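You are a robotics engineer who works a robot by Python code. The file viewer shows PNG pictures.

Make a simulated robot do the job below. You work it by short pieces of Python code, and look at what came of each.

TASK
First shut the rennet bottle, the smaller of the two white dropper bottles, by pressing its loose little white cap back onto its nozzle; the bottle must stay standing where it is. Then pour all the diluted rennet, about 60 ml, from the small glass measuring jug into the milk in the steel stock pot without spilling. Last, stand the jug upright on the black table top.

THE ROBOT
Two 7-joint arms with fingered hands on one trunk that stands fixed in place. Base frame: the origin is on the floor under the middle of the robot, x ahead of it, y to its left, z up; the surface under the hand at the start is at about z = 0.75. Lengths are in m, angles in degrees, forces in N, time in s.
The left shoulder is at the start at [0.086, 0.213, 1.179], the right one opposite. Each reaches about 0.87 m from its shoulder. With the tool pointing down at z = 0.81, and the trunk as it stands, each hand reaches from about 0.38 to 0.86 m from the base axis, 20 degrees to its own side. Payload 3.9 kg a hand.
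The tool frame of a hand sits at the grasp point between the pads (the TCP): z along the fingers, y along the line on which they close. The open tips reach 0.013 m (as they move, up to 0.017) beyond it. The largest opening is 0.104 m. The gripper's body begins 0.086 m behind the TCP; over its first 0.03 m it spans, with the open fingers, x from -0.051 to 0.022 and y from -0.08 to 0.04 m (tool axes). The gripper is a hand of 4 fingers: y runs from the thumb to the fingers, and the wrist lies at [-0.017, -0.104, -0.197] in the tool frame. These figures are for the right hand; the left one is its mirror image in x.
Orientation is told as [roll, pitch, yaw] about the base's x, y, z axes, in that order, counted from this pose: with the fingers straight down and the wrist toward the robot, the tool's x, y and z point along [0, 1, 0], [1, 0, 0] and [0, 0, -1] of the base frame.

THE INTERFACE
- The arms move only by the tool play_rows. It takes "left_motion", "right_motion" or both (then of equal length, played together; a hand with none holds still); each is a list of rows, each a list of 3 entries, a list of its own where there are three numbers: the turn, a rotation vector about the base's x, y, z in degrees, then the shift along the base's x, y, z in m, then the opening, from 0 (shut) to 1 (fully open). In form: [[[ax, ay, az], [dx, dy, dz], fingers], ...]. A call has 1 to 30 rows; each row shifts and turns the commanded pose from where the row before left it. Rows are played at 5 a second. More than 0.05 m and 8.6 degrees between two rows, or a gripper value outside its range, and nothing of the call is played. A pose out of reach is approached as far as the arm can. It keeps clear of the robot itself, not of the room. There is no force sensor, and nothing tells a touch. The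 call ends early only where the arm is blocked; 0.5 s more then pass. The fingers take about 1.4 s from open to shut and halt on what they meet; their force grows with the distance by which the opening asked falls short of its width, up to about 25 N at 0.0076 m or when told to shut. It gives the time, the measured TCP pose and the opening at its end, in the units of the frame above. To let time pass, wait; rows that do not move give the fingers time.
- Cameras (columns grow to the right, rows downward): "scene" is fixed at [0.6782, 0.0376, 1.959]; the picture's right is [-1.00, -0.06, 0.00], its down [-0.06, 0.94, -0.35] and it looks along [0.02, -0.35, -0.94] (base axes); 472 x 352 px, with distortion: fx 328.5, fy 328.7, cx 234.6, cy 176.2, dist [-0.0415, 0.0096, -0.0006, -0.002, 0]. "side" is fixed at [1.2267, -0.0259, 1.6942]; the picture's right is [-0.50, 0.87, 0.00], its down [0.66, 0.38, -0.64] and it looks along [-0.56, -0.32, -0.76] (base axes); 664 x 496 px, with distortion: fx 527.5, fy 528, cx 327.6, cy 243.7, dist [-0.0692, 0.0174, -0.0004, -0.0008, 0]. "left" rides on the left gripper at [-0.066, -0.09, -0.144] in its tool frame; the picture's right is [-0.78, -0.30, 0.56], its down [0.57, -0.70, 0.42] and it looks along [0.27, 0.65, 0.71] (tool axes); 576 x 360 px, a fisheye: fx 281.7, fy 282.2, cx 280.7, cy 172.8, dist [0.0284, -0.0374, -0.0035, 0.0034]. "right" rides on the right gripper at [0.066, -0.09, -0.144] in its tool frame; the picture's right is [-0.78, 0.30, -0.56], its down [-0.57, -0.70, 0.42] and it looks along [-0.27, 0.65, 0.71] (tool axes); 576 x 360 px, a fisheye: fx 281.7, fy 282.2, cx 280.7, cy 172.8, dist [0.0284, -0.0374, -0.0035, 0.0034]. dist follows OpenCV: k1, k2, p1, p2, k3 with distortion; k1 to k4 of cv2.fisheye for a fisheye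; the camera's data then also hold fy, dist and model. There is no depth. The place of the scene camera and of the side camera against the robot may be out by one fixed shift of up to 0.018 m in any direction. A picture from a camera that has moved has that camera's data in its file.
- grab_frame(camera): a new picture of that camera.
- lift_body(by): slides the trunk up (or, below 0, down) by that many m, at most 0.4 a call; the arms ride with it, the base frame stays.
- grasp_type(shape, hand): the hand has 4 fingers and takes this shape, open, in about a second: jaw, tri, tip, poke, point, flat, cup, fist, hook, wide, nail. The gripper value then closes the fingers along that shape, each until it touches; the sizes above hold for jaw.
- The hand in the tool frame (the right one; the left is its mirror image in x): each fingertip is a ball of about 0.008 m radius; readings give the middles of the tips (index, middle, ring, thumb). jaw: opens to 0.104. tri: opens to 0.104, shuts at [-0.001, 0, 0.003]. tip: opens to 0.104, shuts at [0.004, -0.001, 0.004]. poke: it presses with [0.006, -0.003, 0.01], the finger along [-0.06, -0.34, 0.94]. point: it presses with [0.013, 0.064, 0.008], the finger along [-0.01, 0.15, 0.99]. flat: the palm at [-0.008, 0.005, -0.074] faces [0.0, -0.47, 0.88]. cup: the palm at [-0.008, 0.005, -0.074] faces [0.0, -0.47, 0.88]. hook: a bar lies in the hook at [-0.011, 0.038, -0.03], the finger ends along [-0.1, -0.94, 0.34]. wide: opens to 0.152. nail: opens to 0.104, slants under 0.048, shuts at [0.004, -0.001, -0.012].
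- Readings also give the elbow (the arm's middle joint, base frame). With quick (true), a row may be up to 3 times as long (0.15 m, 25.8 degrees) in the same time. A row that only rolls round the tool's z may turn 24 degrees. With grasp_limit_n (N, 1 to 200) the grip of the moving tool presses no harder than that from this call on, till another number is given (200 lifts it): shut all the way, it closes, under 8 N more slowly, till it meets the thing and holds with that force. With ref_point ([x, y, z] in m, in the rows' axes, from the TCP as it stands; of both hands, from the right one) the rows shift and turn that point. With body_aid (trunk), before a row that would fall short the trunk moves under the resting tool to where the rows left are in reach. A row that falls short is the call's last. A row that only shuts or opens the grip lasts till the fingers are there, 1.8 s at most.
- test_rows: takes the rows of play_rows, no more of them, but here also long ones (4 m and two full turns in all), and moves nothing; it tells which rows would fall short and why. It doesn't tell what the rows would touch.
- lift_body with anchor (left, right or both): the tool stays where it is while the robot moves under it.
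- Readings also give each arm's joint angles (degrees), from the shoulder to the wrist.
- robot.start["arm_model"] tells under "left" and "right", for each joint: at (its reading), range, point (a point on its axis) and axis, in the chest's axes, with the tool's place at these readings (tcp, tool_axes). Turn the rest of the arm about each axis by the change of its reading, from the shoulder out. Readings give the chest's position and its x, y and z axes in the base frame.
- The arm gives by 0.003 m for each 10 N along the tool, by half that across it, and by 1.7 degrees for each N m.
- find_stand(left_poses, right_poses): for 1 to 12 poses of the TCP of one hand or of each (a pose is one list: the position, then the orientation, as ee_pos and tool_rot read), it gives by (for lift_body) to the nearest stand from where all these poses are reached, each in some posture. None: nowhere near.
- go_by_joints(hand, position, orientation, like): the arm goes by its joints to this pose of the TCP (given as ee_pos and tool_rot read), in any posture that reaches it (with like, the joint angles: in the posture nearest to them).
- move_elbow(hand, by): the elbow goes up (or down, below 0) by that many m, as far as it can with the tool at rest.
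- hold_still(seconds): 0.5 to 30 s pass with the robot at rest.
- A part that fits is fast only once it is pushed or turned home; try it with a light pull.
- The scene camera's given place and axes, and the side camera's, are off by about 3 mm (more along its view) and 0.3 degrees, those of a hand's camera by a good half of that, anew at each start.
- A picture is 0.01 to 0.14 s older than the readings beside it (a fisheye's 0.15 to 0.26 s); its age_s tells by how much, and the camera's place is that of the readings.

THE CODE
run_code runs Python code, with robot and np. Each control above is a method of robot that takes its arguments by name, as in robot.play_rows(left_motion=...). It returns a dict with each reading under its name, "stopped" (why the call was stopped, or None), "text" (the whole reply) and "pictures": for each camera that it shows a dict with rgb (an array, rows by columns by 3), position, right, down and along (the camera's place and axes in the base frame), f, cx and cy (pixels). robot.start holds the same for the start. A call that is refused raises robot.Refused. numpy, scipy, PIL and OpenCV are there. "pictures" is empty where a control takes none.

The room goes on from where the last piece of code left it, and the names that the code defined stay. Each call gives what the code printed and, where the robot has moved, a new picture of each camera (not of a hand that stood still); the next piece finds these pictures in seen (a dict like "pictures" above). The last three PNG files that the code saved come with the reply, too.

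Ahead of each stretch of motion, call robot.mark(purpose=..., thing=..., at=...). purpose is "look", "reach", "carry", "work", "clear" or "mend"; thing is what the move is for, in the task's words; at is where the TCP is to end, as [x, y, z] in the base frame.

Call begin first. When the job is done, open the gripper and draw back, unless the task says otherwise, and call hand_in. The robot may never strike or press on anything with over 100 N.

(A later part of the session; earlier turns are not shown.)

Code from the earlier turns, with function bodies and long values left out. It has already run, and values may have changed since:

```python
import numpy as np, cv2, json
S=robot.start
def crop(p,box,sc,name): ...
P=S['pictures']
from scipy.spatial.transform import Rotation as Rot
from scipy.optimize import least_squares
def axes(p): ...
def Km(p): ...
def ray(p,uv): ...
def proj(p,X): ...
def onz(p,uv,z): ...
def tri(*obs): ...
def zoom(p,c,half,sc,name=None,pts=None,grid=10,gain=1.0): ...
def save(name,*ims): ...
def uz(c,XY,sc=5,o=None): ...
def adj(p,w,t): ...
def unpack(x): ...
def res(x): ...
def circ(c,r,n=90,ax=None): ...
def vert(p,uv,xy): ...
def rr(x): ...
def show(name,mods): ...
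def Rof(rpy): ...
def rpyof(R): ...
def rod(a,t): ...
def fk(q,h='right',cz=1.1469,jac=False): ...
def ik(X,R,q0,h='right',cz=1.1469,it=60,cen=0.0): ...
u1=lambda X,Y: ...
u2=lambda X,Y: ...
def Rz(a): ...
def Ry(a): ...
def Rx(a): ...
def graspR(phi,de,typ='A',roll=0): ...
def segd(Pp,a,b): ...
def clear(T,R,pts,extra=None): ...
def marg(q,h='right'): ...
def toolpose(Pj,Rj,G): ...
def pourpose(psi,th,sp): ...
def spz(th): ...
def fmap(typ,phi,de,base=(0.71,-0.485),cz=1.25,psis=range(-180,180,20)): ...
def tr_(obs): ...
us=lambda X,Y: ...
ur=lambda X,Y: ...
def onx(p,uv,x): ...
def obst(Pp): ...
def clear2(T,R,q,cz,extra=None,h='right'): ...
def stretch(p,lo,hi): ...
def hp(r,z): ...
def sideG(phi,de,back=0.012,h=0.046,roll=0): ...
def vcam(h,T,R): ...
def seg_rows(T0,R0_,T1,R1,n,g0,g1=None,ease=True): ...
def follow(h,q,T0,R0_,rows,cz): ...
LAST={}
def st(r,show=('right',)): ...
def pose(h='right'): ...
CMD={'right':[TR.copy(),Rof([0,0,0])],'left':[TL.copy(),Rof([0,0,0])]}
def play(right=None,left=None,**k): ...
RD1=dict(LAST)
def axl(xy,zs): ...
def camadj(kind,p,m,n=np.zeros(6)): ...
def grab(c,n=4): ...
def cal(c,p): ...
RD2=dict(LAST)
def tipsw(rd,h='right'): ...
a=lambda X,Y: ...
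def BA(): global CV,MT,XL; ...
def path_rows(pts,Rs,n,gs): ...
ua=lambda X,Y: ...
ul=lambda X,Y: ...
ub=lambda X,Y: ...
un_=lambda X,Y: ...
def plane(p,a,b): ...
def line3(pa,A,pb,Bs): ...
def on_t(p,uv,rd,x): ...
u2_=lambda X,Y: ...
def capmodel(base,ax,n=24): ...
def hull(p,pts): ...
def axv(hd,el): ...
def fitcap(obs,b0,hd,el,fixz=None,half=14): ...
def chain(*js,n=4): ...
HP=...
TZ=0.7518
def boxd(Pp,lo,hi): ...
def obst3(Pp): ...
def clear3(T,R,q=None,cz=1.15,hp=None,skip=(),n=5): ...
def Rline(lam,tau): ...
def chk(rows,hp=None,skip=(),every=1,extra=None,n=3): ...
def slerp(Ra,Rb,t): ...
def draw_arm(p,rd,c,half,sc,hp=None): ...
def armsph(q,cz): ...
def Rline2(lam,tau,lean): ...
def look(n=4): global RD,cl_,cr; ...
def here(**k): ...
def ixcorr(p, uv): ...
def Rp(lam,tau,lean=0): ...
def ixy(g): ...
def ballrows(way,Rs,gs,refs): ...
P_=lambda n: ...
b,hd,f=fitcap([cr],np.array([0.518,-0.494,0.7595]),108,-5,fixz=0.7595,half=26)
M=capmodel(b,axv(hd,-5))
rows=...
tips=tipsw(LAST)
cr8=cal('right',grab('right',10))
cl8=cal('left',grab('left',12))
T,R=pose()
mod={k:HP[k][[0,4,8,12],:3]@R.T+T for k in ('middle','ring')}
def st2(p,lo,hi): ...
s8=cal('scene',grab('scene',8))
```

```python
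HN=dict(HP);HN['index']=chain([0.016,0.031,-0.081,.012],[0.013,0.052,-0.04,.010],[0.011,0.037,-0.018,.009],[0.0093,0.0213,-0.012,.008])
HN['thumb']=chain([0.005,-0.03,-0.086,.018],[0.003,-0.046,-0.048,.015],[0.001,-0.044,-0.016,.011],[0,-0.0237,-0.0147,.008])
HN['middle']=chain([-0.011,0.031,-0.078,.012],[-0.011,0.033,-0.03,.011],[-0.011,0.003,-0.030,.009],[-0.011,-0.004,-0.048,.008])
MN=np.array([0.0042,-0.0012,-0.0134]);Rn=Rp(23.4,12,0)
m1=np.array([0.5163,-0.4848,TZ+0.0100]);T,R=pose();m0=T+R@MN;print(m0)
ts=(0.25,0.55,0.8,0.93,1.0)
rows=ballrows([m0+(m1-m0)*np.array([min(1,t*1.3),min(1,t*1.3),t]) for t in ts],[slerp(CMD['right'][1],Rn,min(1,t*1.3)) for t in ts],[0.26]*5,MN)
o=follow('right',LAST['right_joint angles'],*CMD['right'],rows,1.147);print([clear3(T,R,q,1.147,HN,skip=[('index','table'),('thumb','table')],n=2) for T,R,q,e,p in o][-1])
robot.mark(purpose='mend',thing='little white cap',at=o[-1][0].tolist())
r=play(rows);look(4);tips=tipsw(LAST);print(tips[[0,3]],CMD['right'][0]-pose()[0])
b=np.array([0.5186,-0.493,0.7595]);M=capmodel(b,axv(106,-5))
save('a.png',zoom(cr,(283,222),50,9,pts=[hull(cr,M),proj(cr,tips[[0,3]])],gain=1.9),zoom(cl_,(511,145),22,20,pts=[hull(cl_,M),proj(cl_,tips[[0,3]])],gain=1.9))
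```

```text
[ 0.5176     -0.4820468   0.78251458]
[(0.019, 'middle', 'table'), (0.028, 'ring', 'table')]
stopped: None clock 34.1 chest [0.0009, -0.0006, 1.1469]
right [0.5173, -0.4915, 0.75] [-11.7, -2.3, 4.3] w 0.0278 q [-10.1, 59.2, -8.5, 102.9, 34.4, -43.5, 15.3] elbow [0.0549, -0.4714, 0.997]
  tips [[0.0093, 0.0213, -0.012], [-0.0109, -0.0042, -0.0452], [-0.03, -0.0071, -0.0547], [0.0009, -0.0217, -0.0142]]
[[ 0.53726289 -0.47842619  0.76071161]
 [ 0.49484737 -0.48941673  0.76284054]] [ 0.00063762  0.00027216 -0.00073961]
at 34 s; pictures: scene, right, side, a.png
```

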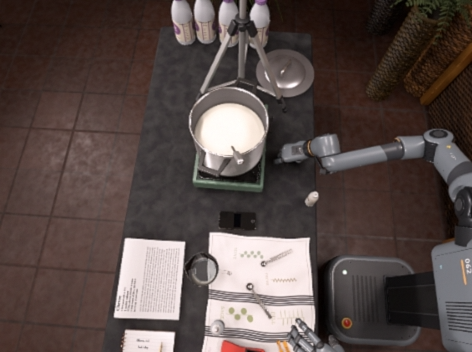

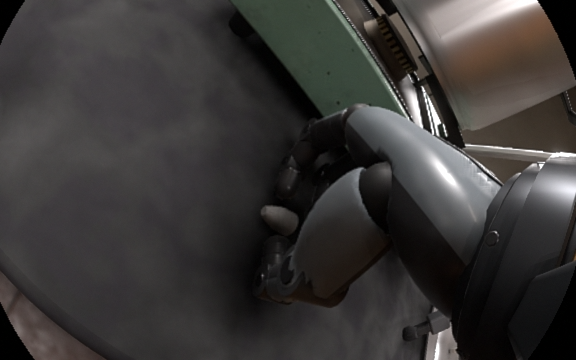

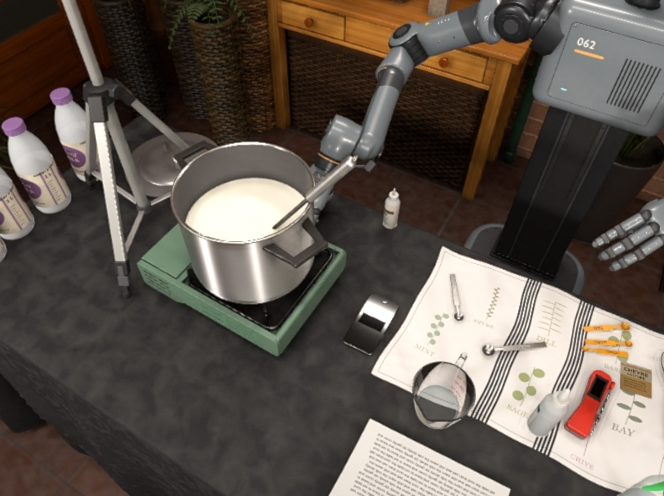

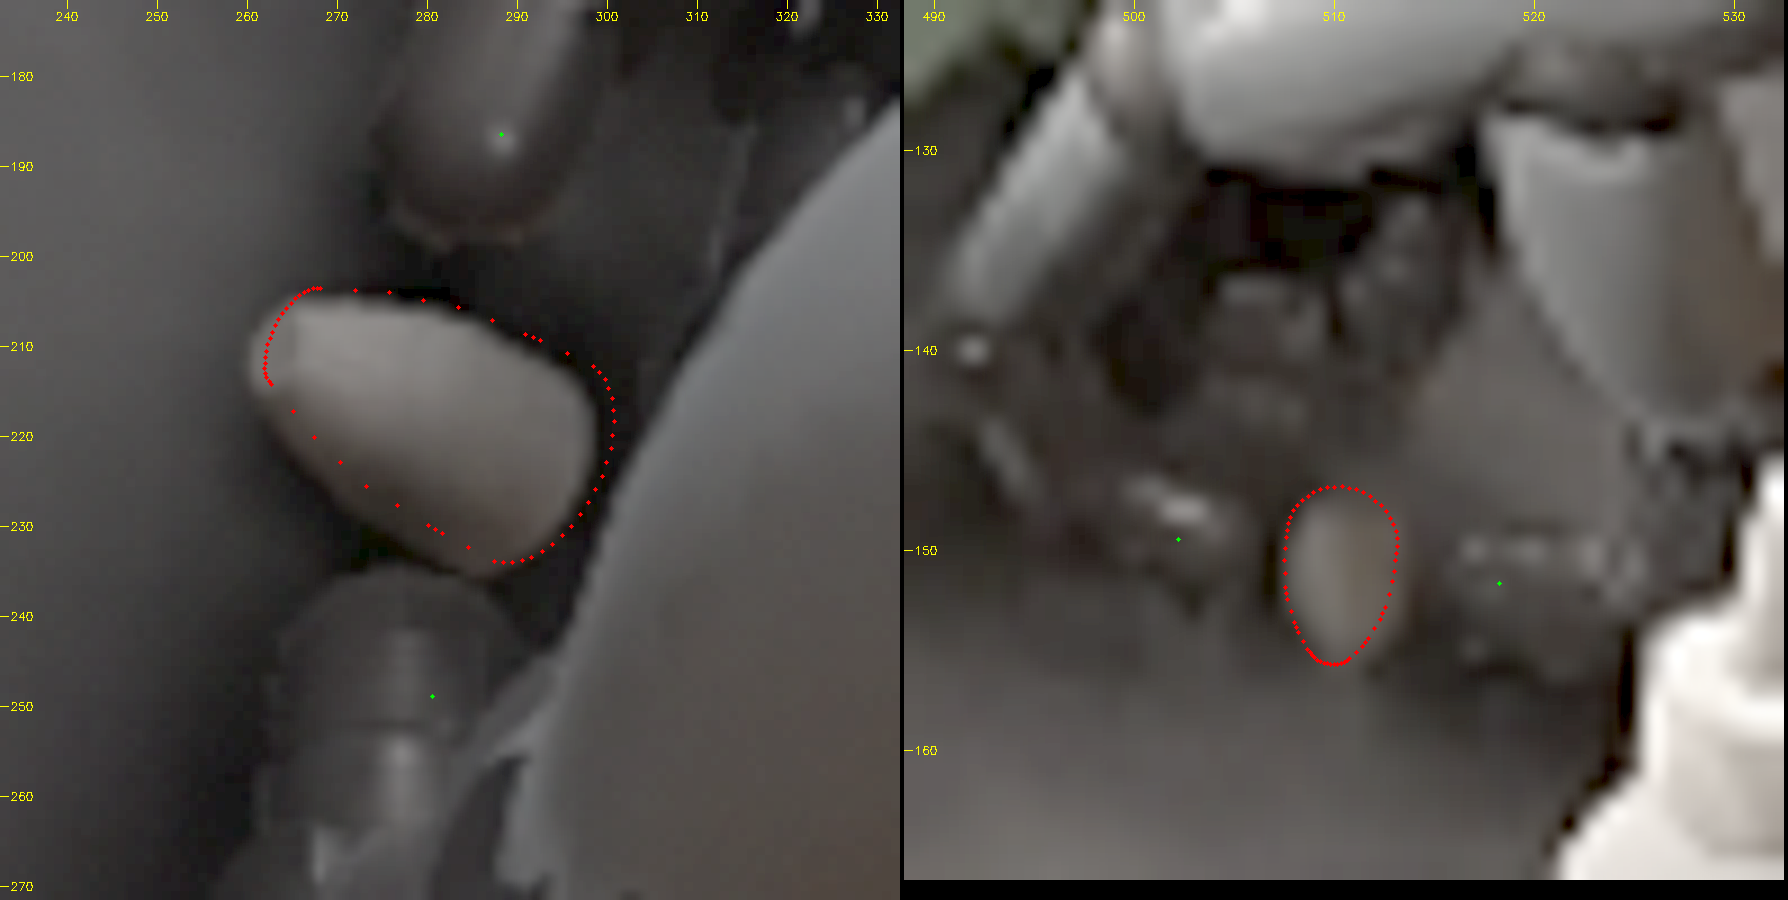

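```python
r=play([[[0,0,0],[0,0,-0.001],0.22],[[0,0,0],[0,0,0],0.0]],grasp_limit_n=3.5);look(1);A1=(cr,cl_);print(CMD['right'][0]-pose()[0])
r=play([[[0,0,0],[0,0,0.003],0.0],[[0,0,0],[0,0,0.005],0.0]]);look(1);A2=(cr,cl_)
save('a.png',*[zoom(p[0],(283,218),36,12,gain=1.9) for p in (A1,A2)])
save('b.png',*[zoom(p[1],(511,145),22,18,gain=1.9) for p in (A1,A2)])
```

```text
stopped: None clock 35.8 chest [0.0009, -0.0006, 1.1469]
right [0.5176, -0.4902, 0.7481] [-11.8, -2.4, 4.3] w 0.0098 q [-10.1, 59.1, -8.6, 102.7, 34.3, -43.4, 15.3] elbow [0.057, -0.469, 0.9939]
  tips [[0.0083, 0.0108, -0.0123], [-0.0113, -0.0026, -0.0501], [-0.0298, -0.0066, -0.0587], [0.0004, -0.0163, -0.0139]]
[ 0.00033762 -0.00102784  0.00016039]
stopped: None clock 36.6 chest [0.0009, -0.0006, 1.1469]
right [0.5167, -0.491, 0.7565] [-11.7, -2.4, 4.5] w 0.0095 q [-10.6, 60.0, -7.6, 103.9, 35.2, -44.1, 15.4] elbow [0.0545, -0.474, 0.9984]
  tips [[0.0083, 0.0108, -0.0123], [-0.0108, -0.0025, -0.0521], [-0.0303, -0.007, -0.0595], [0.0013, -0.0167, -0.0132]]
at 37 s; pictures: scene, right, side, a.png, b.png
```

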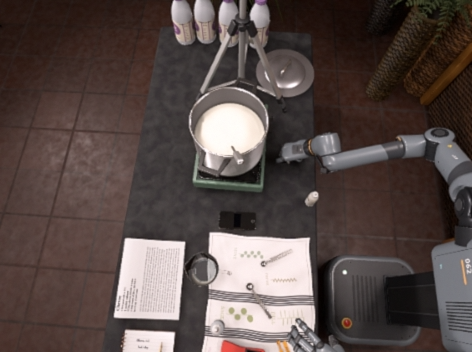

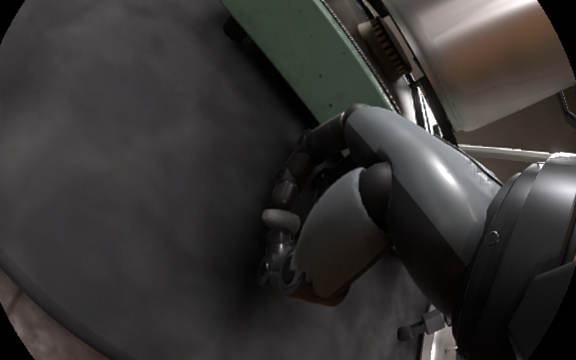

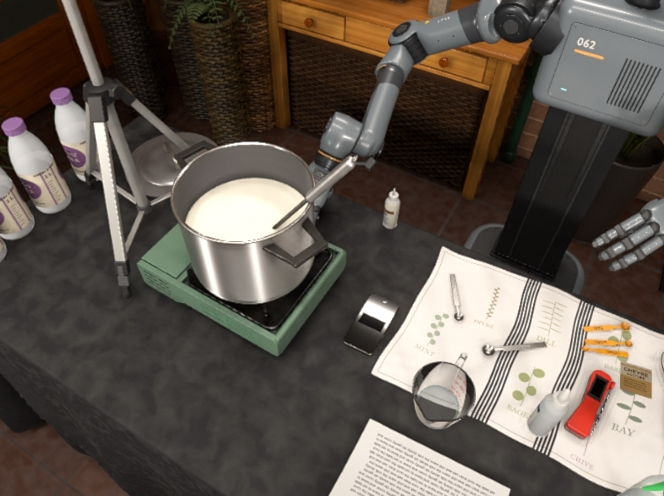

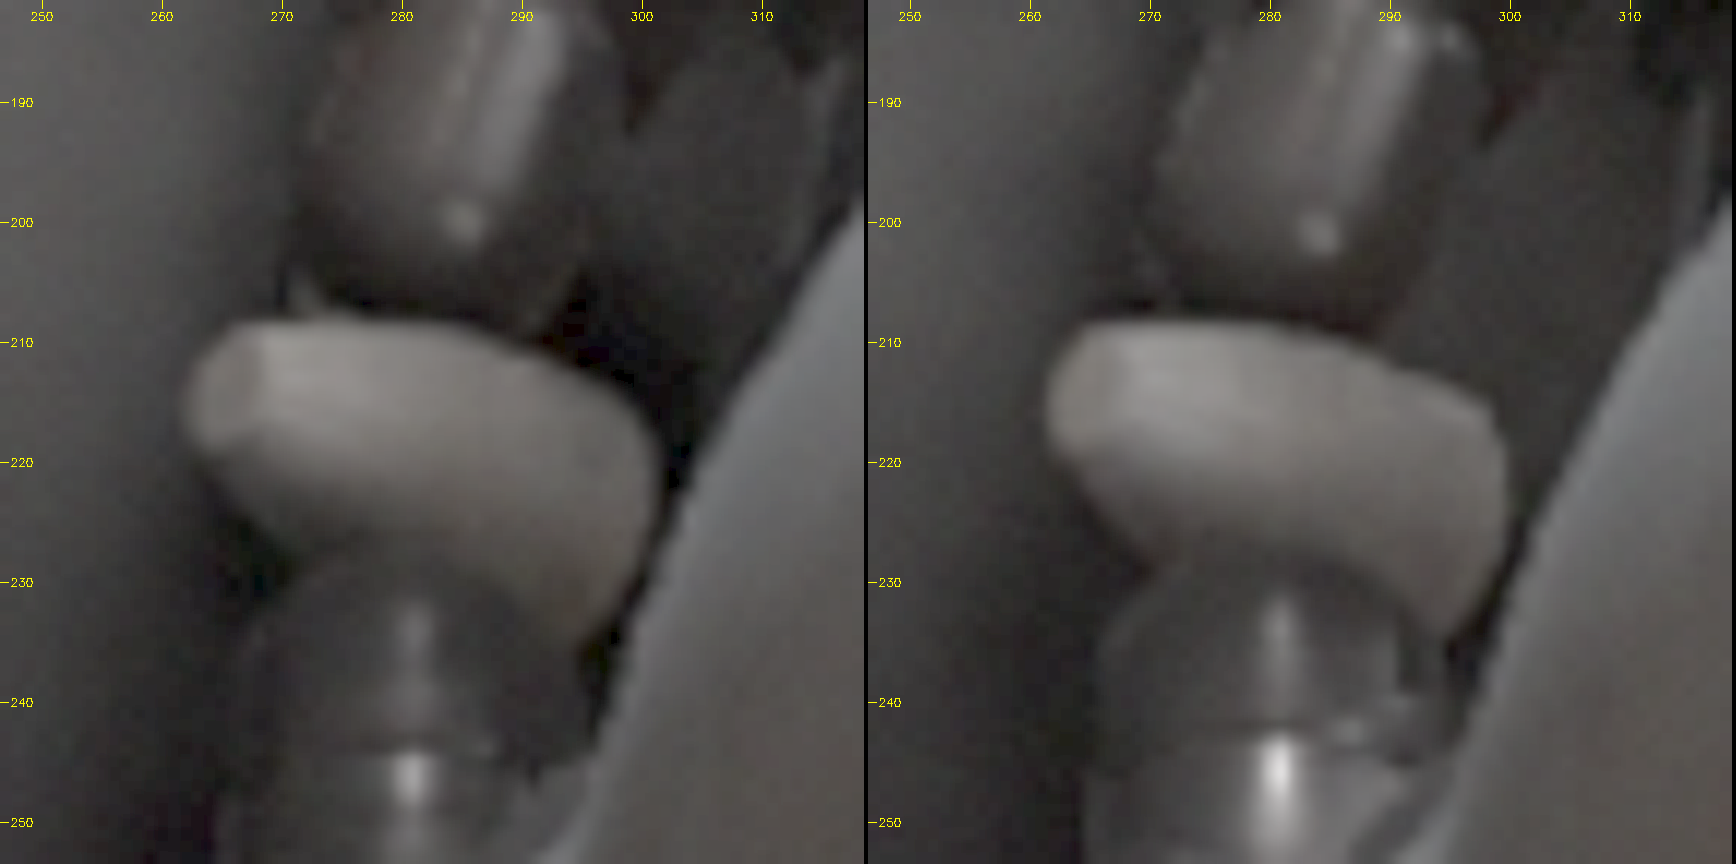

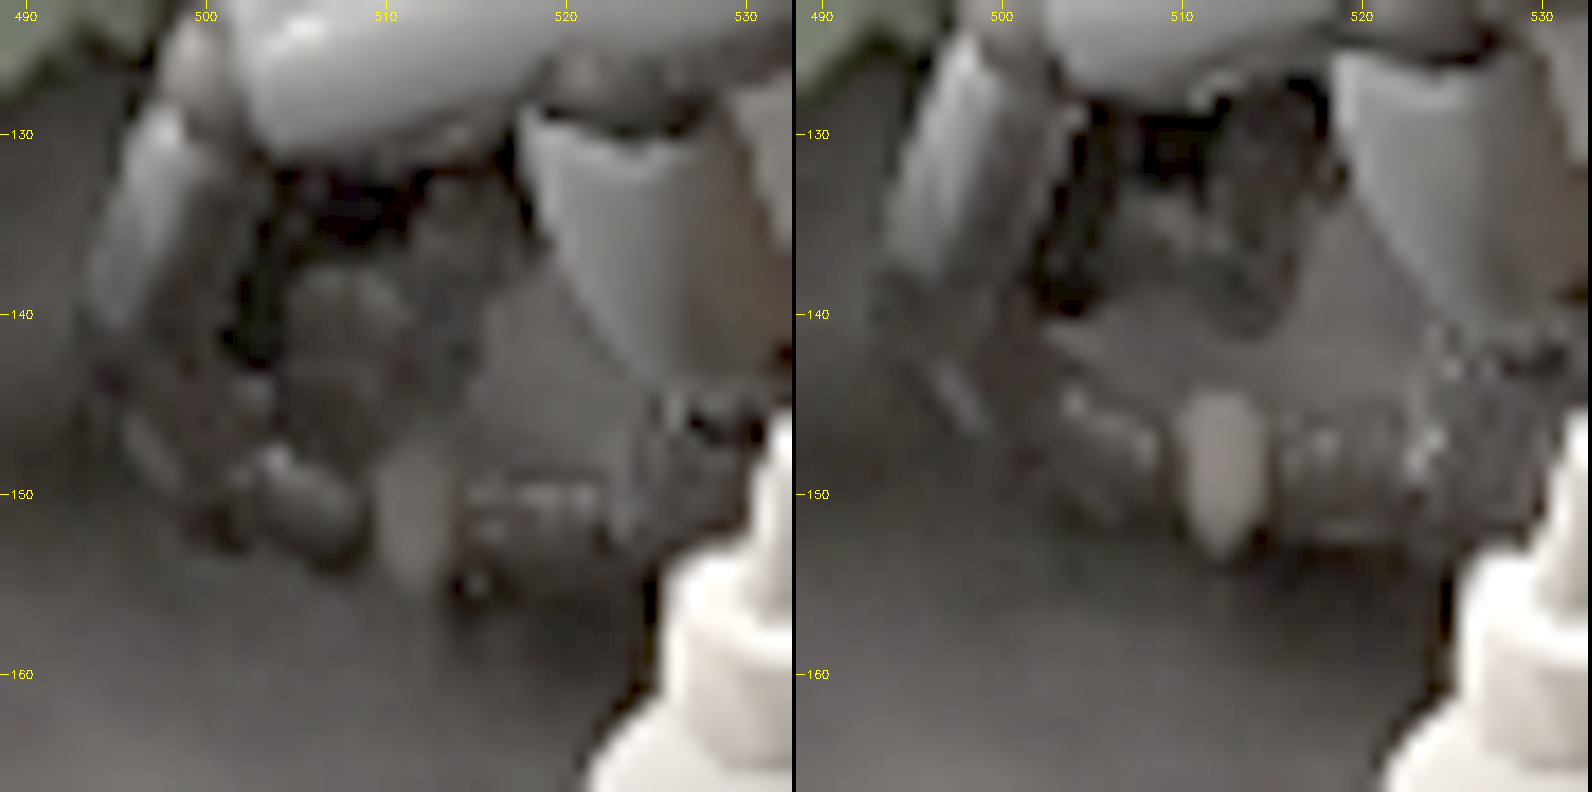

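```python
def toolcam():
    # right camera in the tool frame, averaged over the sightings and corrected by the fit
    ps=[];As=[]
    for rd,p in ((S,CV['right']),(RD1,CV['r1']),(RD2,CV['r2'])):
        R=Rof(rd['right_tool_rot']);T=np.array(rd['right_ee_pos']);ps.append(R.T@(p['position']-T));As.append(R.T@axes(p).T)
    A=Rot.from_matrix([a for a in As]).mean().as_matrix();q=dict(P['right']);q['position']=np.mean(ps,0);q['right'],q['down'],q['along']=A.T;return q
TC=toolcam();print(TC['position'])
def tc(p): q=dict(TC);q['rgb']=p['rgb'];return q
T,R=pose();Tg=T-[0,0,0.0085]
a0=R.T@axv(104,-5);b0=R.T@(np.array([0.5175,-0.4932,0.7595])-Tg);print(b0,a0)
ua=lambda X,Y:uz('',(X-868,Y),12,(247,182))
sil=[ua(*q) for q in [(1047,410),(1062,350),(1100,321),(1200,319),(1300,327),(1400,365),(1480,402),(1507,490),(1495,560),(1450,630),(1055,460),(1090,520),(1140,565)]]
def capfit_sil(p,sil,b0,a0,sb=0.001,sa=0.08,extra=None):
    def res(x):
        a=a0+x[3:];h=cv2.convexHull(proj(p,capmodel(b0+x[:3],a,48)).astype(np.float32))
        r=[cv2.pointPolygonTest(h,(float(u),float(v)),True)/0.4 for u,v in sil]
        return np.r_[r,x[:3]/sb,x[3:]/sa]
    s=least_squares(res,np.zeros(6),diff_step=None,x_scale=[1e-3]*3+[0.05]*3,jac=lambda x:np.stack([(res(x+e)-res(x-e))/(2*e.sum()) for e in np.diag([1e-4]*3+[0.005]*3)],1))
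    a=a0+s.x[3:];return b0+s.x[:3],a/np.linalg.norm(a),np.abs(s.fun[:len(sil)]).mean()*0.4
bt,at,f=capfit_sil(TC,sil,b0,a0,sb=0.0015);print(bt,at,f,R@at)
save('a.png',zoom(tc(cr),(283,218),30,12,pts=[hull(TC,capmodel(bt,at)),proj(TC,np.array(LAST['right_fingertips'])[[0,3]])],gain=1.9))
def Rplace(at,zh):
    # tool orientation with the cap's axis up and the fingers heading zh
    z=np.array([0,0,1.])-at[2]*at;z/=np.linalg.norm(z);Bt=np.stack([z,np.cross(at,z),at],1);h=axv(zh,0);Bw=np.stack([h,np.cross([0,0,1],h),[0,0,1]],1);return Bw@Bt.T
RP=Rplace(at,72);print(rpyof(RP),RP[:,2])
c0=T+R@bt;c1=np.array([0.485,-0.425,0.84])
n=18;s=np.linspace(0,1,n+1)[1:];s=0.4*s+0.6*(3*s**2-2*s**3)
way=[c0+(c1-c0)*np.array([t,t,np.sin(t*np.pi/2)]) for t in s]
rows=ballrows(way,[slerp(CMD['right'][1],RP,max(0,(t-0.04)/0.96)) for t in s],[0]*n,bt)
print(max(np.linalg.norm(r_[0]) for r_ in rows));chk(rows,HN,every=2,n=3)
```

```text
[ 0.06594137 -0.09191607 -0.14548443]
[-0.00453381  0.00110595 -0.01076807] [ 0.97838057 -0.16792503 -0.1207172 ]
[-0.00380051 -0.00104014 -0.01163371] [ 0.94169446 -0.290506   -0.16975808] 0.36170932783586074 [-0.36337425  0.93091316 -0.03687612]
[ 79.78111192  16.88825205 -20.997793  ] [ 0.30453185  0.93725266 -0.16975808]
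7.406400987230018
0 [ 0.517 -0.489  0.759] [-11  60  -8 104  35 -45  16] 0.0 [(0.01, 'index', 'table'), (0.01, 'thumb', 'table'), (0.029, 'middle', 'table')]
2 [ 0.515 -0.482  0.769] [-12  61  -5 105  43 -45  16] 0.0 [(0.02, 'thumb', 'table'), (0.021, 'index', 'table'), (0.036, 'index', 'stove')]
4 [ 0.511 -0.473  0.782] [-13  62   0 105  56 -45  16] 0.0 [(0.033, 'thumb', 'table'), (0.036, 'index', 'table'), (0.038, 'index', 'stove')]
6 [ 0.508 -0.461  0.797] [-14  61   5 105  70 -47  16] 0.0 [(0.042, 'index', 'stove'), (0.048, 'thumb', 'table'), (0.052, 'index', 'table')]
8 [ 0.504 -0.45   0.811] [-15  58  11 103  82 -50  16] 0.0 [(0.047, 'index', 'stove'), (0.055, 'index', 'pot'), (0.057, 'ring', 'table')]
10 [ 0.501 -0.439  0.823] [-15  53  16 101  90 -54  18] 0.0 [(0.054, 'index', 'stove'), (0.056, 'ring', 'table'), (0.06, 'index', 'pot')]
12 [ 0.497 -0.429  0.832] [-15  47  20  99  96 -57  21] 0.0 [(0.053, 'ring', 'table'), (0.06, 'index', 'stove'), (0.066, 'index', 'pot')]
14 [ 0.495 -0.422  0.838] [-14  41  23  98  99 -59  25] 0.0 [(0.048, 'ring', 'table'), (0.064, 'palm', 'table'), (0.065, 'index', 'stove')]
16 [ 0.493 -0.416  0.84 ] [-14  36  26  98 100 -61  28] 0.0 [(0.044, 'ring', 'table'), (0.053, 'palm', 'table'), (0.065, 'middle', 'table')]
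17 [ 0.492 -0.414  0.841] [-14  33  27  98 100 -62  29] 0.0 [(0.042, 'ring', 'table'), (0.049, 'palm', 'table'), (0.063, 'middle', 'table')]
every row is in reach
right fingertips at the last pose, as now bent (base frame): [[0.499, -0.429, 0.848], [0.469, -0.463, 0.841], [0.458, -0.471, 0.825], [0.473, -0.421, 0.849]]
at 37 s; pictures: scene, side, a.png
```

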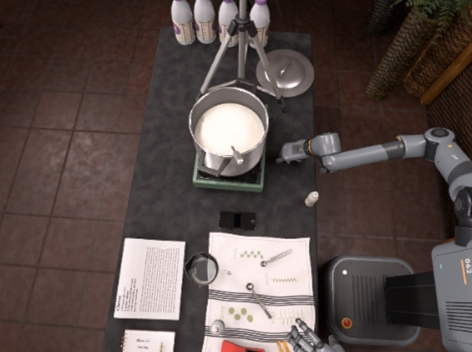

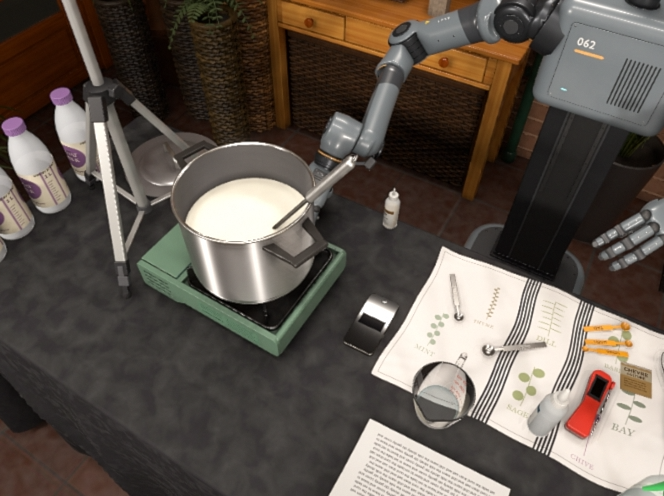

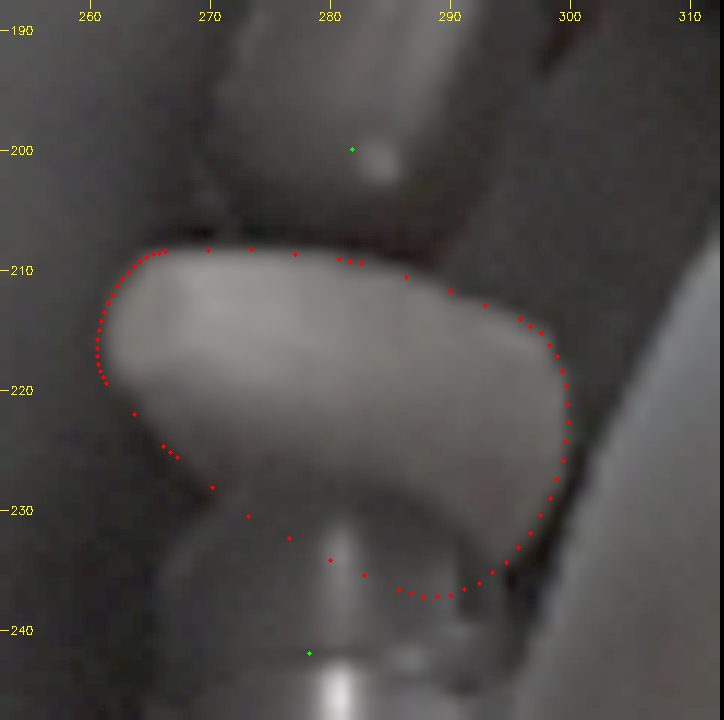

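```python
c1=np.array([0.485,-0.425,0.826])
way=[c0+(c1-c0)*np.array([t,t,np.sin(t*np.pi/2)]) for t in s]
rows=ballrows(way,[slerp(CMD['right'][1],RP,max(0,(t-0.04)/0.96)) for t in s],[0]*n,bt)
o=follow('right',LAST['right_joint angles'],*CMD['right'],rows,1.147);cl=[clear3(T,R,q,1.147,HN,n=1)[0] for T,R,q,e,p in o];print(min(cl),cl[-1]);assert min(cl)[0]>0.007
robot.mark(purpose='carry',thing='little white cap',at=o[-1][0].tolist())
r=play(rows);look(1);A3=(cr,cl_);T,R=pose();Mw=capmodel(T+R@bt,R@at)
save('a.png',zoom(tc(cr),(283,218),30,12,pts=[hull(TC,capmodel(bt,at))],gain=1.5),zoom(cl_,proj(cl_,T+R@bt),20,18,pts=[hull(cl_,Mw)],gain=1.6))
```

```text
(0.01, 'index', 'table') (0.028, 'ring', 'table')
stopped: None clock 40.6 chest [0.0, -0.0004, 1.1465]
right [0.4909, -0.4149, 0.8262] [79.9, 16.6, -21.0] w 0.0095 q [-16.6, 41.3, 20.8, 94.9, 110.7, -54.5, 23.6] elbow [0.0155, -0.4192, 0.9382]
  tips [[0.0083, 0.0108, -0.0123], [-0.0108, -0.0025, -0.0521], [-0.0303, -0.007, -0.0595], [0.0013, -0.0167, -0.0132]]
at 41 s; pictures: scene, right, side, a.png
```

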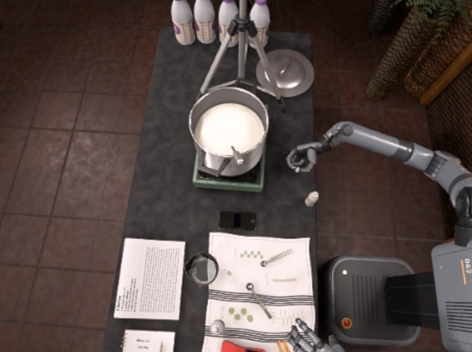

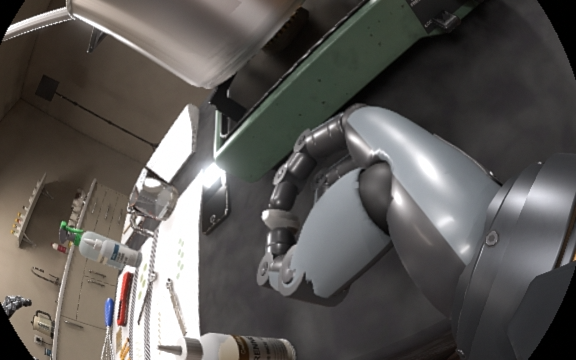

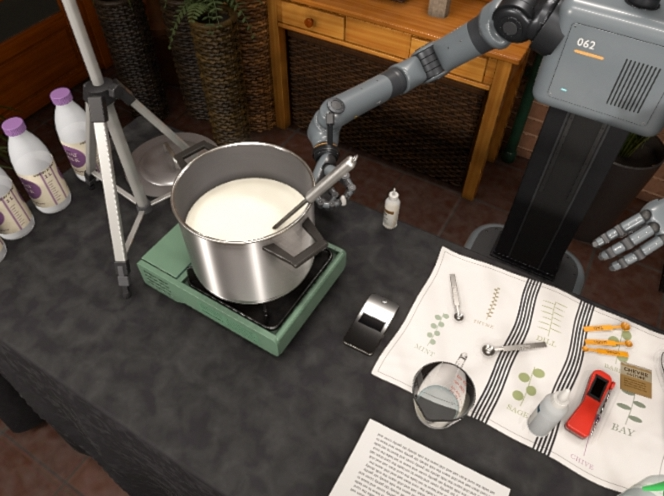

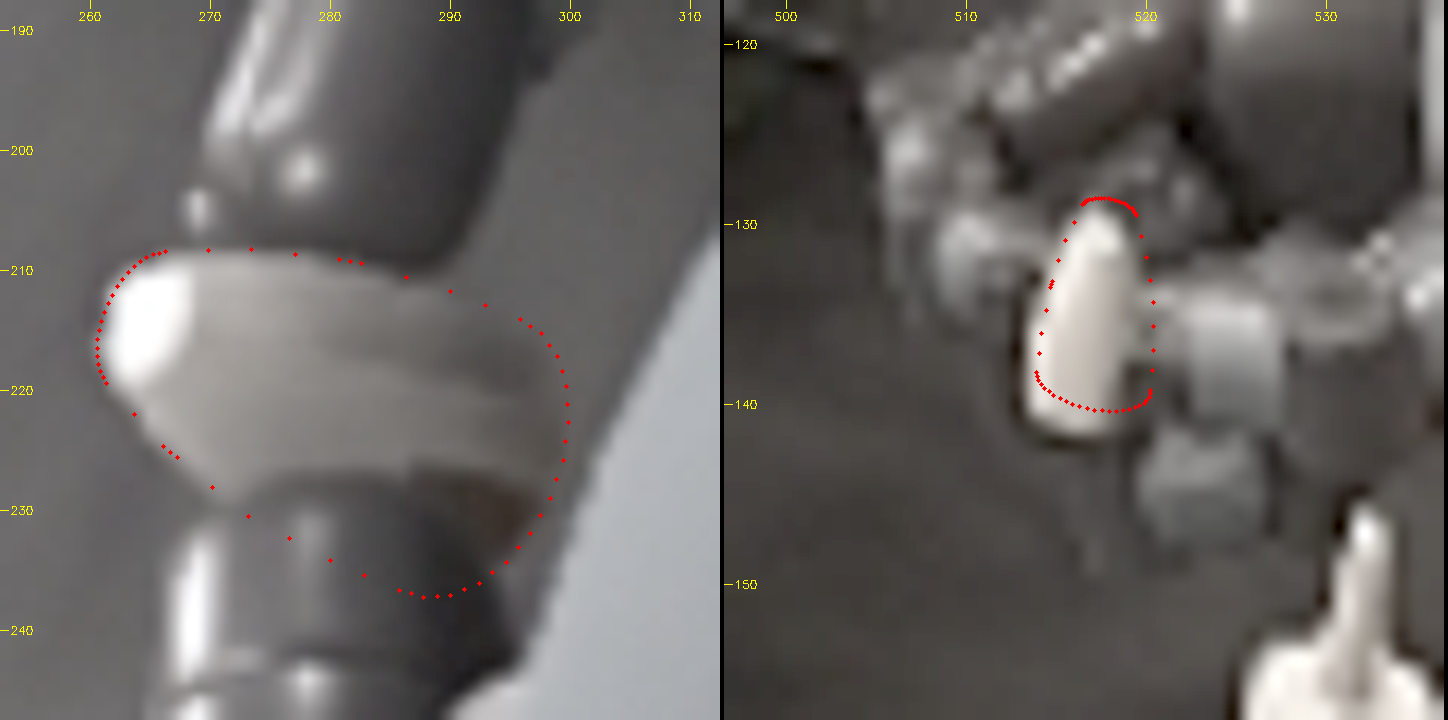

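```python
NZ=XL['ntip'].copy();print(NZ)
def bottle_d(Pp):
    r=np.hypot(Pp[:,0]-NZ[0],Pp[:,1]-NZ[1]);f=lambda R_,zt:np.hypot(np.maximum(r-R_,0),np.maximum(Pp[:,2]-zt,0))
    return np.minimum(np.minimum(f(0.0175,0.829),f(0.0115,0.851)),f(0.004,0.869))
_o3=obst3
def obst3(Pp):
    d=_o3(Pp);d['rennet']=bottle_d(Pp);return d
HC=dict(HN);HC['index']=chain([0.016,0.031,-0.081,.012],[0.013,0.045,-0.038,.010],[0.011,0.027,-0.018,.009],[0.0083,0.0108,-0.0123,.008])
HC['thumb']=chain([0.005,-0.03,-0.086,.018],[0.003,-0.043,-0.048,.015],[0.001,-0.038,-0.016,.011],[0.001,-0.0165,-0.0135,.008])
HC['middle']=chain([-0.011,0.031,-0.078,.012],[-0.011,0.03,-0.03,.011],[-0.011,0.002,-0.032,.009],[-0.011,-0.003,-0.052,.008])
T,R=pose();err=CMD['right'][0]-T;c0=T+R@bt;c1=NZ+[0,0,0.007];hz=axv(72,0)
pts=[c0,c0+(c1-c0)*[0.35,0.2,0.75],c1-0.035*hz+[0.003,0,0.008],c1-0.01*hz+[0,0,0.004],c1]
rows=path_rows([p-RP@bt+err for p in pts],[RP]*5,12,[0]*5)
chk(rows,HC,every=2,n=2)
Tq=np.array([NZ[0],NZ[1],0.853])-RP@bt;print(clear3(Tq,RP,hp=HC))
robot.mark(purpose='carry',thing='little white cap',at=(c1-RP@bt).tolist())
r=play(rows);look(4);cs=cal('side',grab('side',6));cn=cal('scene',grab('scene',6));T,R=pose();Mw=capmodel(T+R@bt,R@at);B=[NZ,XL['collar']]
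print(T+R@bt)
save('a.png',zoom(cr,(295,218),36,11,pts=[hull(TC,capmodel(bt,at)),proj(cr,B)],gain=1.3,grid=5),zoom(cl_,(533,145),22,18,pts=[hull(cl_,Mw),proj(cl_,B)],gain=1.3,grid=5))
save('b.png',zoom(cs,(394,188),18,20,pts=[hull(cs,Mw),proj(cs,B)],gain=1.3,grid=5),zoom(cn,(315,193),14,26,pts=[hull(cn,Mw),proj(cn,B)],gain=1.3,grid=5))
```

```text
[ 0.42686405 -0.32461605  0.8684176 ]
0 [ 0.49  -0.412  0.834] [-17  40  22  97 108 -56  26] 0.0 [(0.035, 'ring', 'table'), (0.042, 'palm', 'table')]
2 [ 0.48  -0.403  0.854] [-19  37  26 103 104 -58  31] 0.0 [(0.055, 'ring', 'table'), (0.061, 'thumb', 'rennet')]
4 [ 0.464 -0.388  0.87 ] [-22  33  28 110 100 -59  35] 0.0 [(0.052, 'thumb', 'rennet'), (0.072, 'ring', 'table')]
6 [ 0.436 -0.366  0.882] [-27  28  30 119  97 -61  37] 0.0 [(0.042, 'thumb', 'rennet'), (0.05, 'index', 'rennet')]
8 [ 0.426 -0.341  0.885] [-28  24  29 124  94 -61  39] 0.0 [(0.028, 'thumb', 'rennet'), (0.029, 'index', 'rennet')]
10 [ 0.432 -0.319  0.88 ] [-28  21  26 126  89 -60  40] 0.0 [(0.013, 'ring', 'rennet'), (0.014, 'index', 'rennet')]
11 [ 0.434 -0.313  0.878] [-28  20  25 126  88 -60  41] 0.0 [(0.006, 'ring', 'rennet'), (0.008, 'middle', 'rennet')]
every row is in reach
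right fingertips at the last pose, as now bent (base frame): [[0.441, -0.328, 0.884], [0.411, -0.362, 0.877], [0.399, -0.369, 0.861], [0.415, -0.32, 0.885]]
[(0.001, 'middle', 'rennet'), (0.001, 'ring', 'rennet'), (0.001, 'thumb', 'rennet'), (0.003, 'index', 'rennet'), (0.044, 'palm', 'rennet')]
stopped: None clock 43.4 chest [0.0001, 0.0004, 1.1464]
right [0.433, -0.3117, 0.8771] [79.8, 16.6, -20.9] w 0.0095 q [-35.8, 41.4, 19.3, 125.6, 103.6, -39.9, 37.6] elbow [-0.0699, -0.4098, 0.9702]
  tips [[0.0083, 0.0108, -0.0123], [-0.0108, -0.0025, -0.0521], [-0.0303, -0.007, -0.0595], [0.0013, -0.0167, -0.0132]]
[ 0.42729565 -0.32249839  0.87578689]
at 43 s; pictures: scene, right, side, a.png, b.png
```

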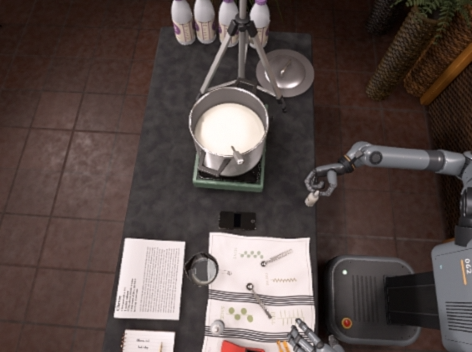

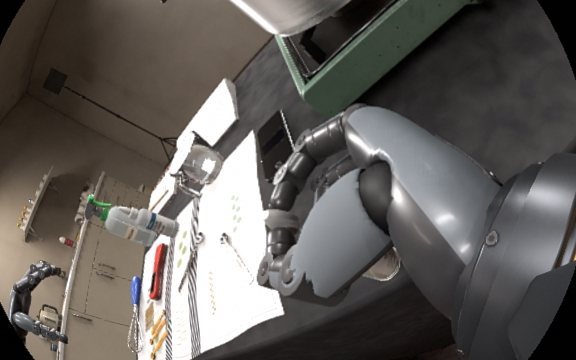

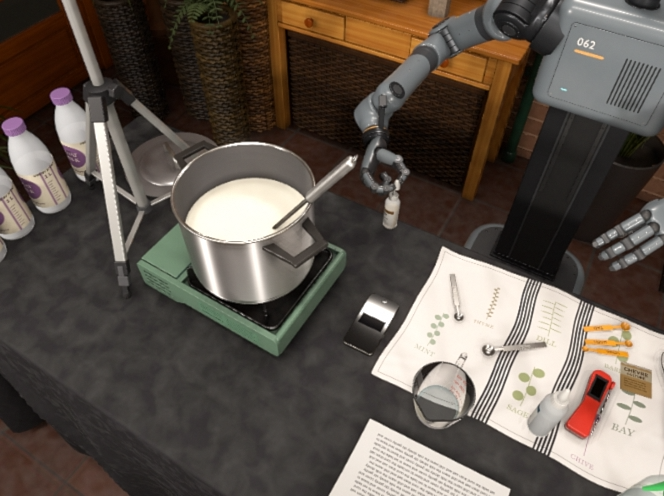

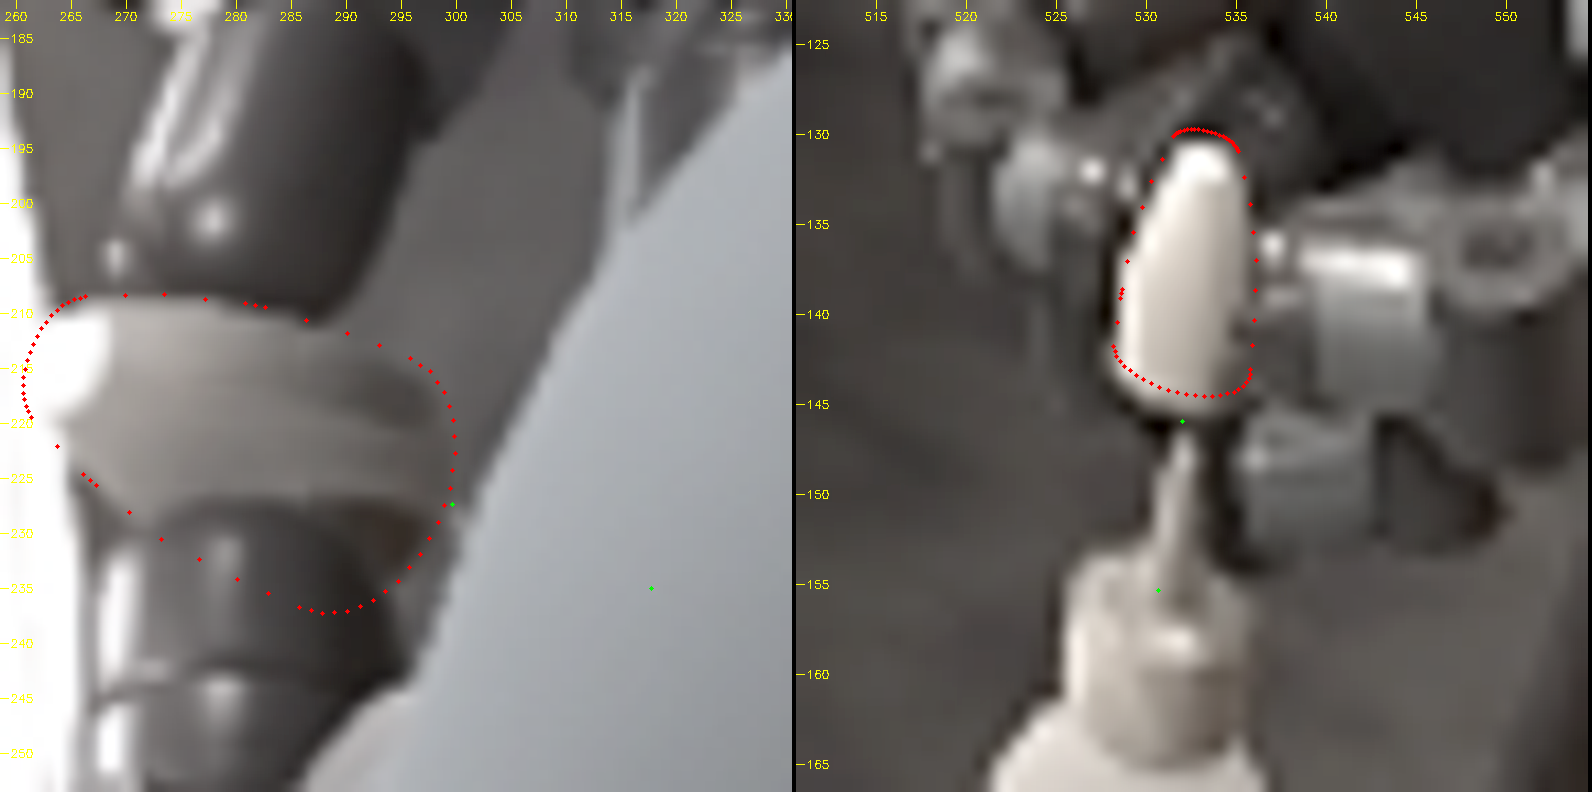

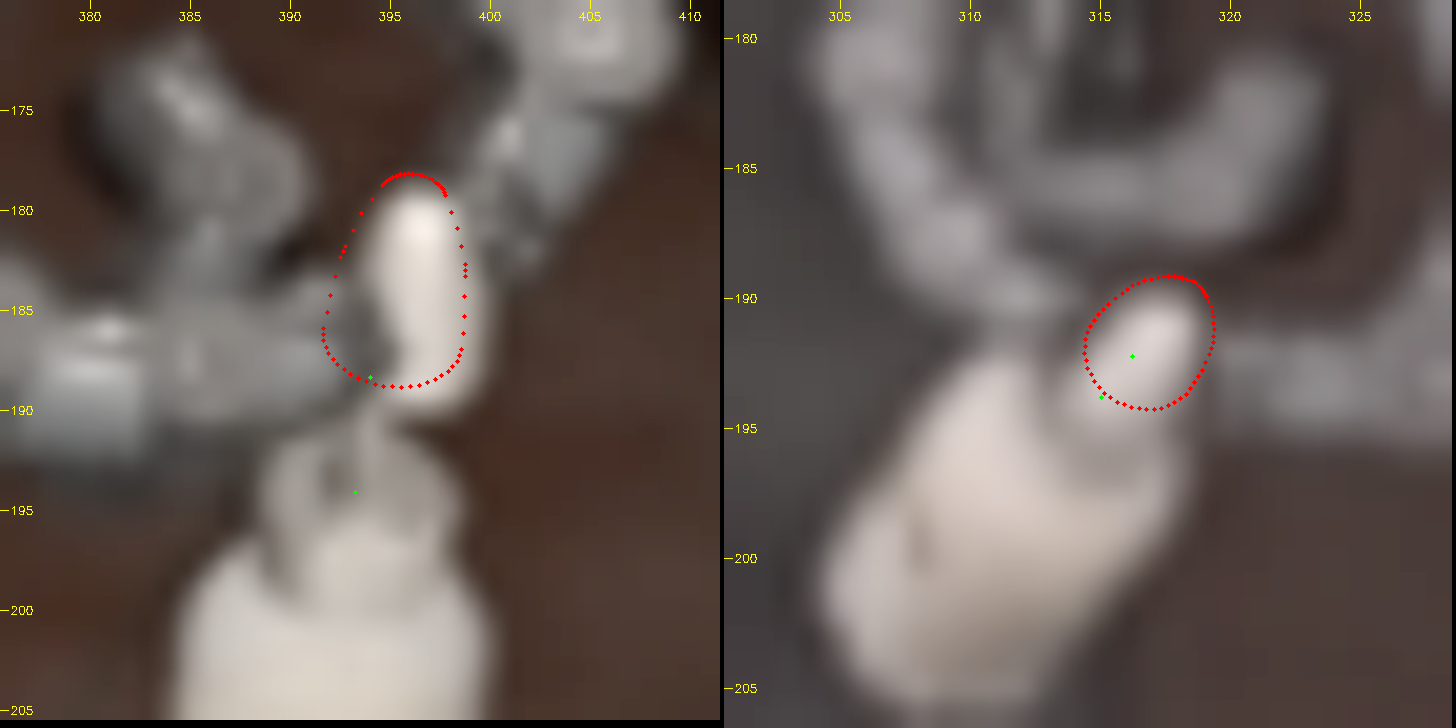

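```python
def fixcam(v,p): q=dict(CV[v]);q['rgb']=p['rgb'];return q
L_=fixcam('l1',grab('left',12));S_=fixcam('side',grab('side',12));N_=fixcam('scene',grab('scene',12))
tip,e=tri((L_,(532.2,147.3)),(S_,(394.0,188.2)));print('tip',tip,e)
mo,e=tri((L_,(531.8,142.7)),(S_,(396.2,187.0)));top,e2=tri((L_,(532.9,131.6)),(S_,(396.5,180.3)));print('mouth',mo,e,'top',top,e2,'rel',mo-tip,'axis',(top-mo)/np.linalg.norm(top-mo),np.linalg.norm(top-mo))
Mw=capmodel(mo,top-mo)
nz=np.array([[*tip[:2],z] for z in (tip[2],0.8505)])
save('a.png',zoom(L_,(533,145),(12,20),22,pts=[hull(L_,Mw),proj(L_,nz)],grid=5),zoom(S_,(395,188),(10,14),30,pts=[hull(S_,Mw),proj(S_,nz)],grid=5),zoom(N_,(316,193),(7,10),36,pts=[hull(N_,Mw),proj(N_,nz)],grid=5))
```

```text
tip [ 0.42726014 -0.32449652  0.86899408] [0.0003, 0.0003]
mouth [ 0.4289485  -0.31942732  0.878296  ] [0.0009, 0.0009] top [ 0.42922979 -0.32071896  0.89793958] [0.0007, 0.0007] rel [0.00168836 0.0050692  0.00930192] axis [ 0.01428756 -0.06560513  0.99774337] 0.019688008856774245
at 43 s; pictures: a.png
```

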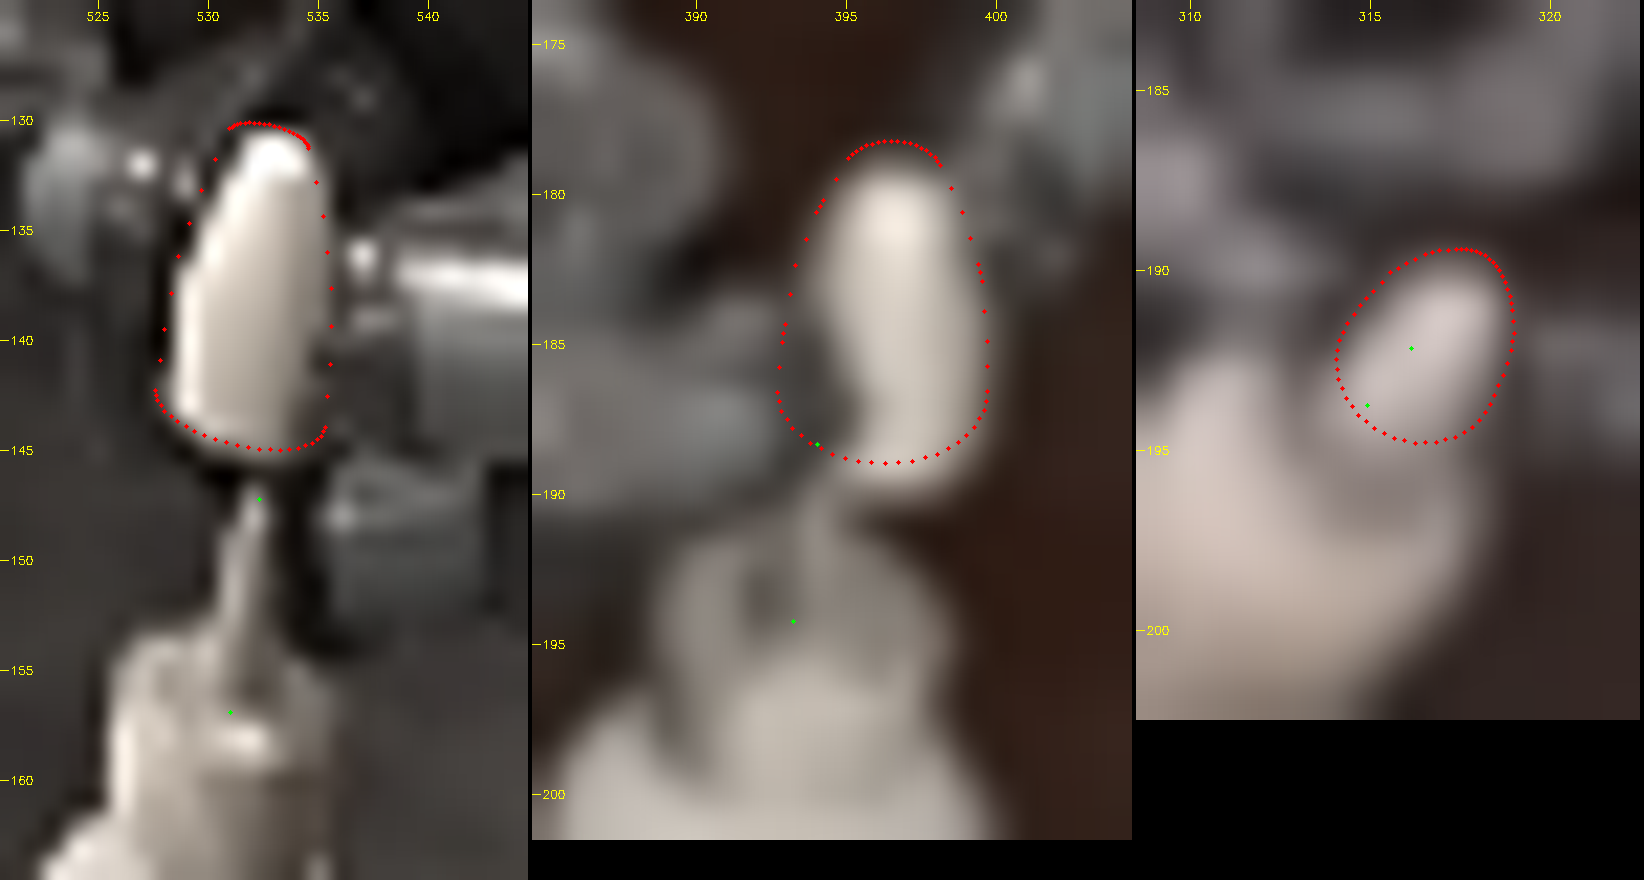

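```python
T,R=pose();mo=np.array([0.4287,-0.3196,0.8772]);bt2=R.T@(mo-T);print(bt2,bt)
RP2=Rx(-2.5)@CMD['right'][1]
d=np.array([-0.0014,-0.0047,-0.004])
rows=ballrows([mo+d*[0.6,0.6,0.3],mo+d],[slerp(CMD['right'][1],RP2,0.6),RP2],[0,0],R.T@(mo-T))
robot.mark(purpose='work',thing='little white cap onto the nozzle',at=(T+d-[0,0,0.018]).tolist())
r=play(rows)
def views(Mw=None,n=10,name='a.png'):
    global L_,S_,N_
    L_=fixcam('l1',grab('left',n));S_=fixcam('side',grab('side',n));N_=fixcam('scene',grab('scene',n))
    f=lambda p:([hull(p,Mw)] if Mw is not None else [np.zeros((0,2))])+[proj(p,nz)]
    save(name,zoom(L_,(532,150),(13,21),22,pts=f(L_),grid=5),zoom(S_,(394,190),(10,15),30,pts=f(S_),grid=5),zoom(N_,(316,193),(7,10),36,pts=f(N_),grid=5))
views(capmodel(tip+[0,0,0.0042],[0,0,1]))
```

```text
[-0.00182133 -0.00117745 -0.00872962] [-0.00380051 -0.00104014 -0.01163371]
stopped: None clock 44.2 chest [-0.0001, 0.0003, 1.1464]
right [0.4319, -0.3174, 0.8744] [77.3, 15.9, -21.7] w 0.0095 q [-36.5, 42.4, 19.4, 126.0, 101.6, -39.3, 37.9] elbow [-0.0754, -0.4128, 0.977]
  tips [[0.0083, 0.0108, -0.0123], [-0.0108, -0.0025, -0.0521], [-0.0303, -0.007, -0.0595], [0.0013, -0.0167, -0.0132]]
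at 44 s; pictures: scene, right, side, a.png
```

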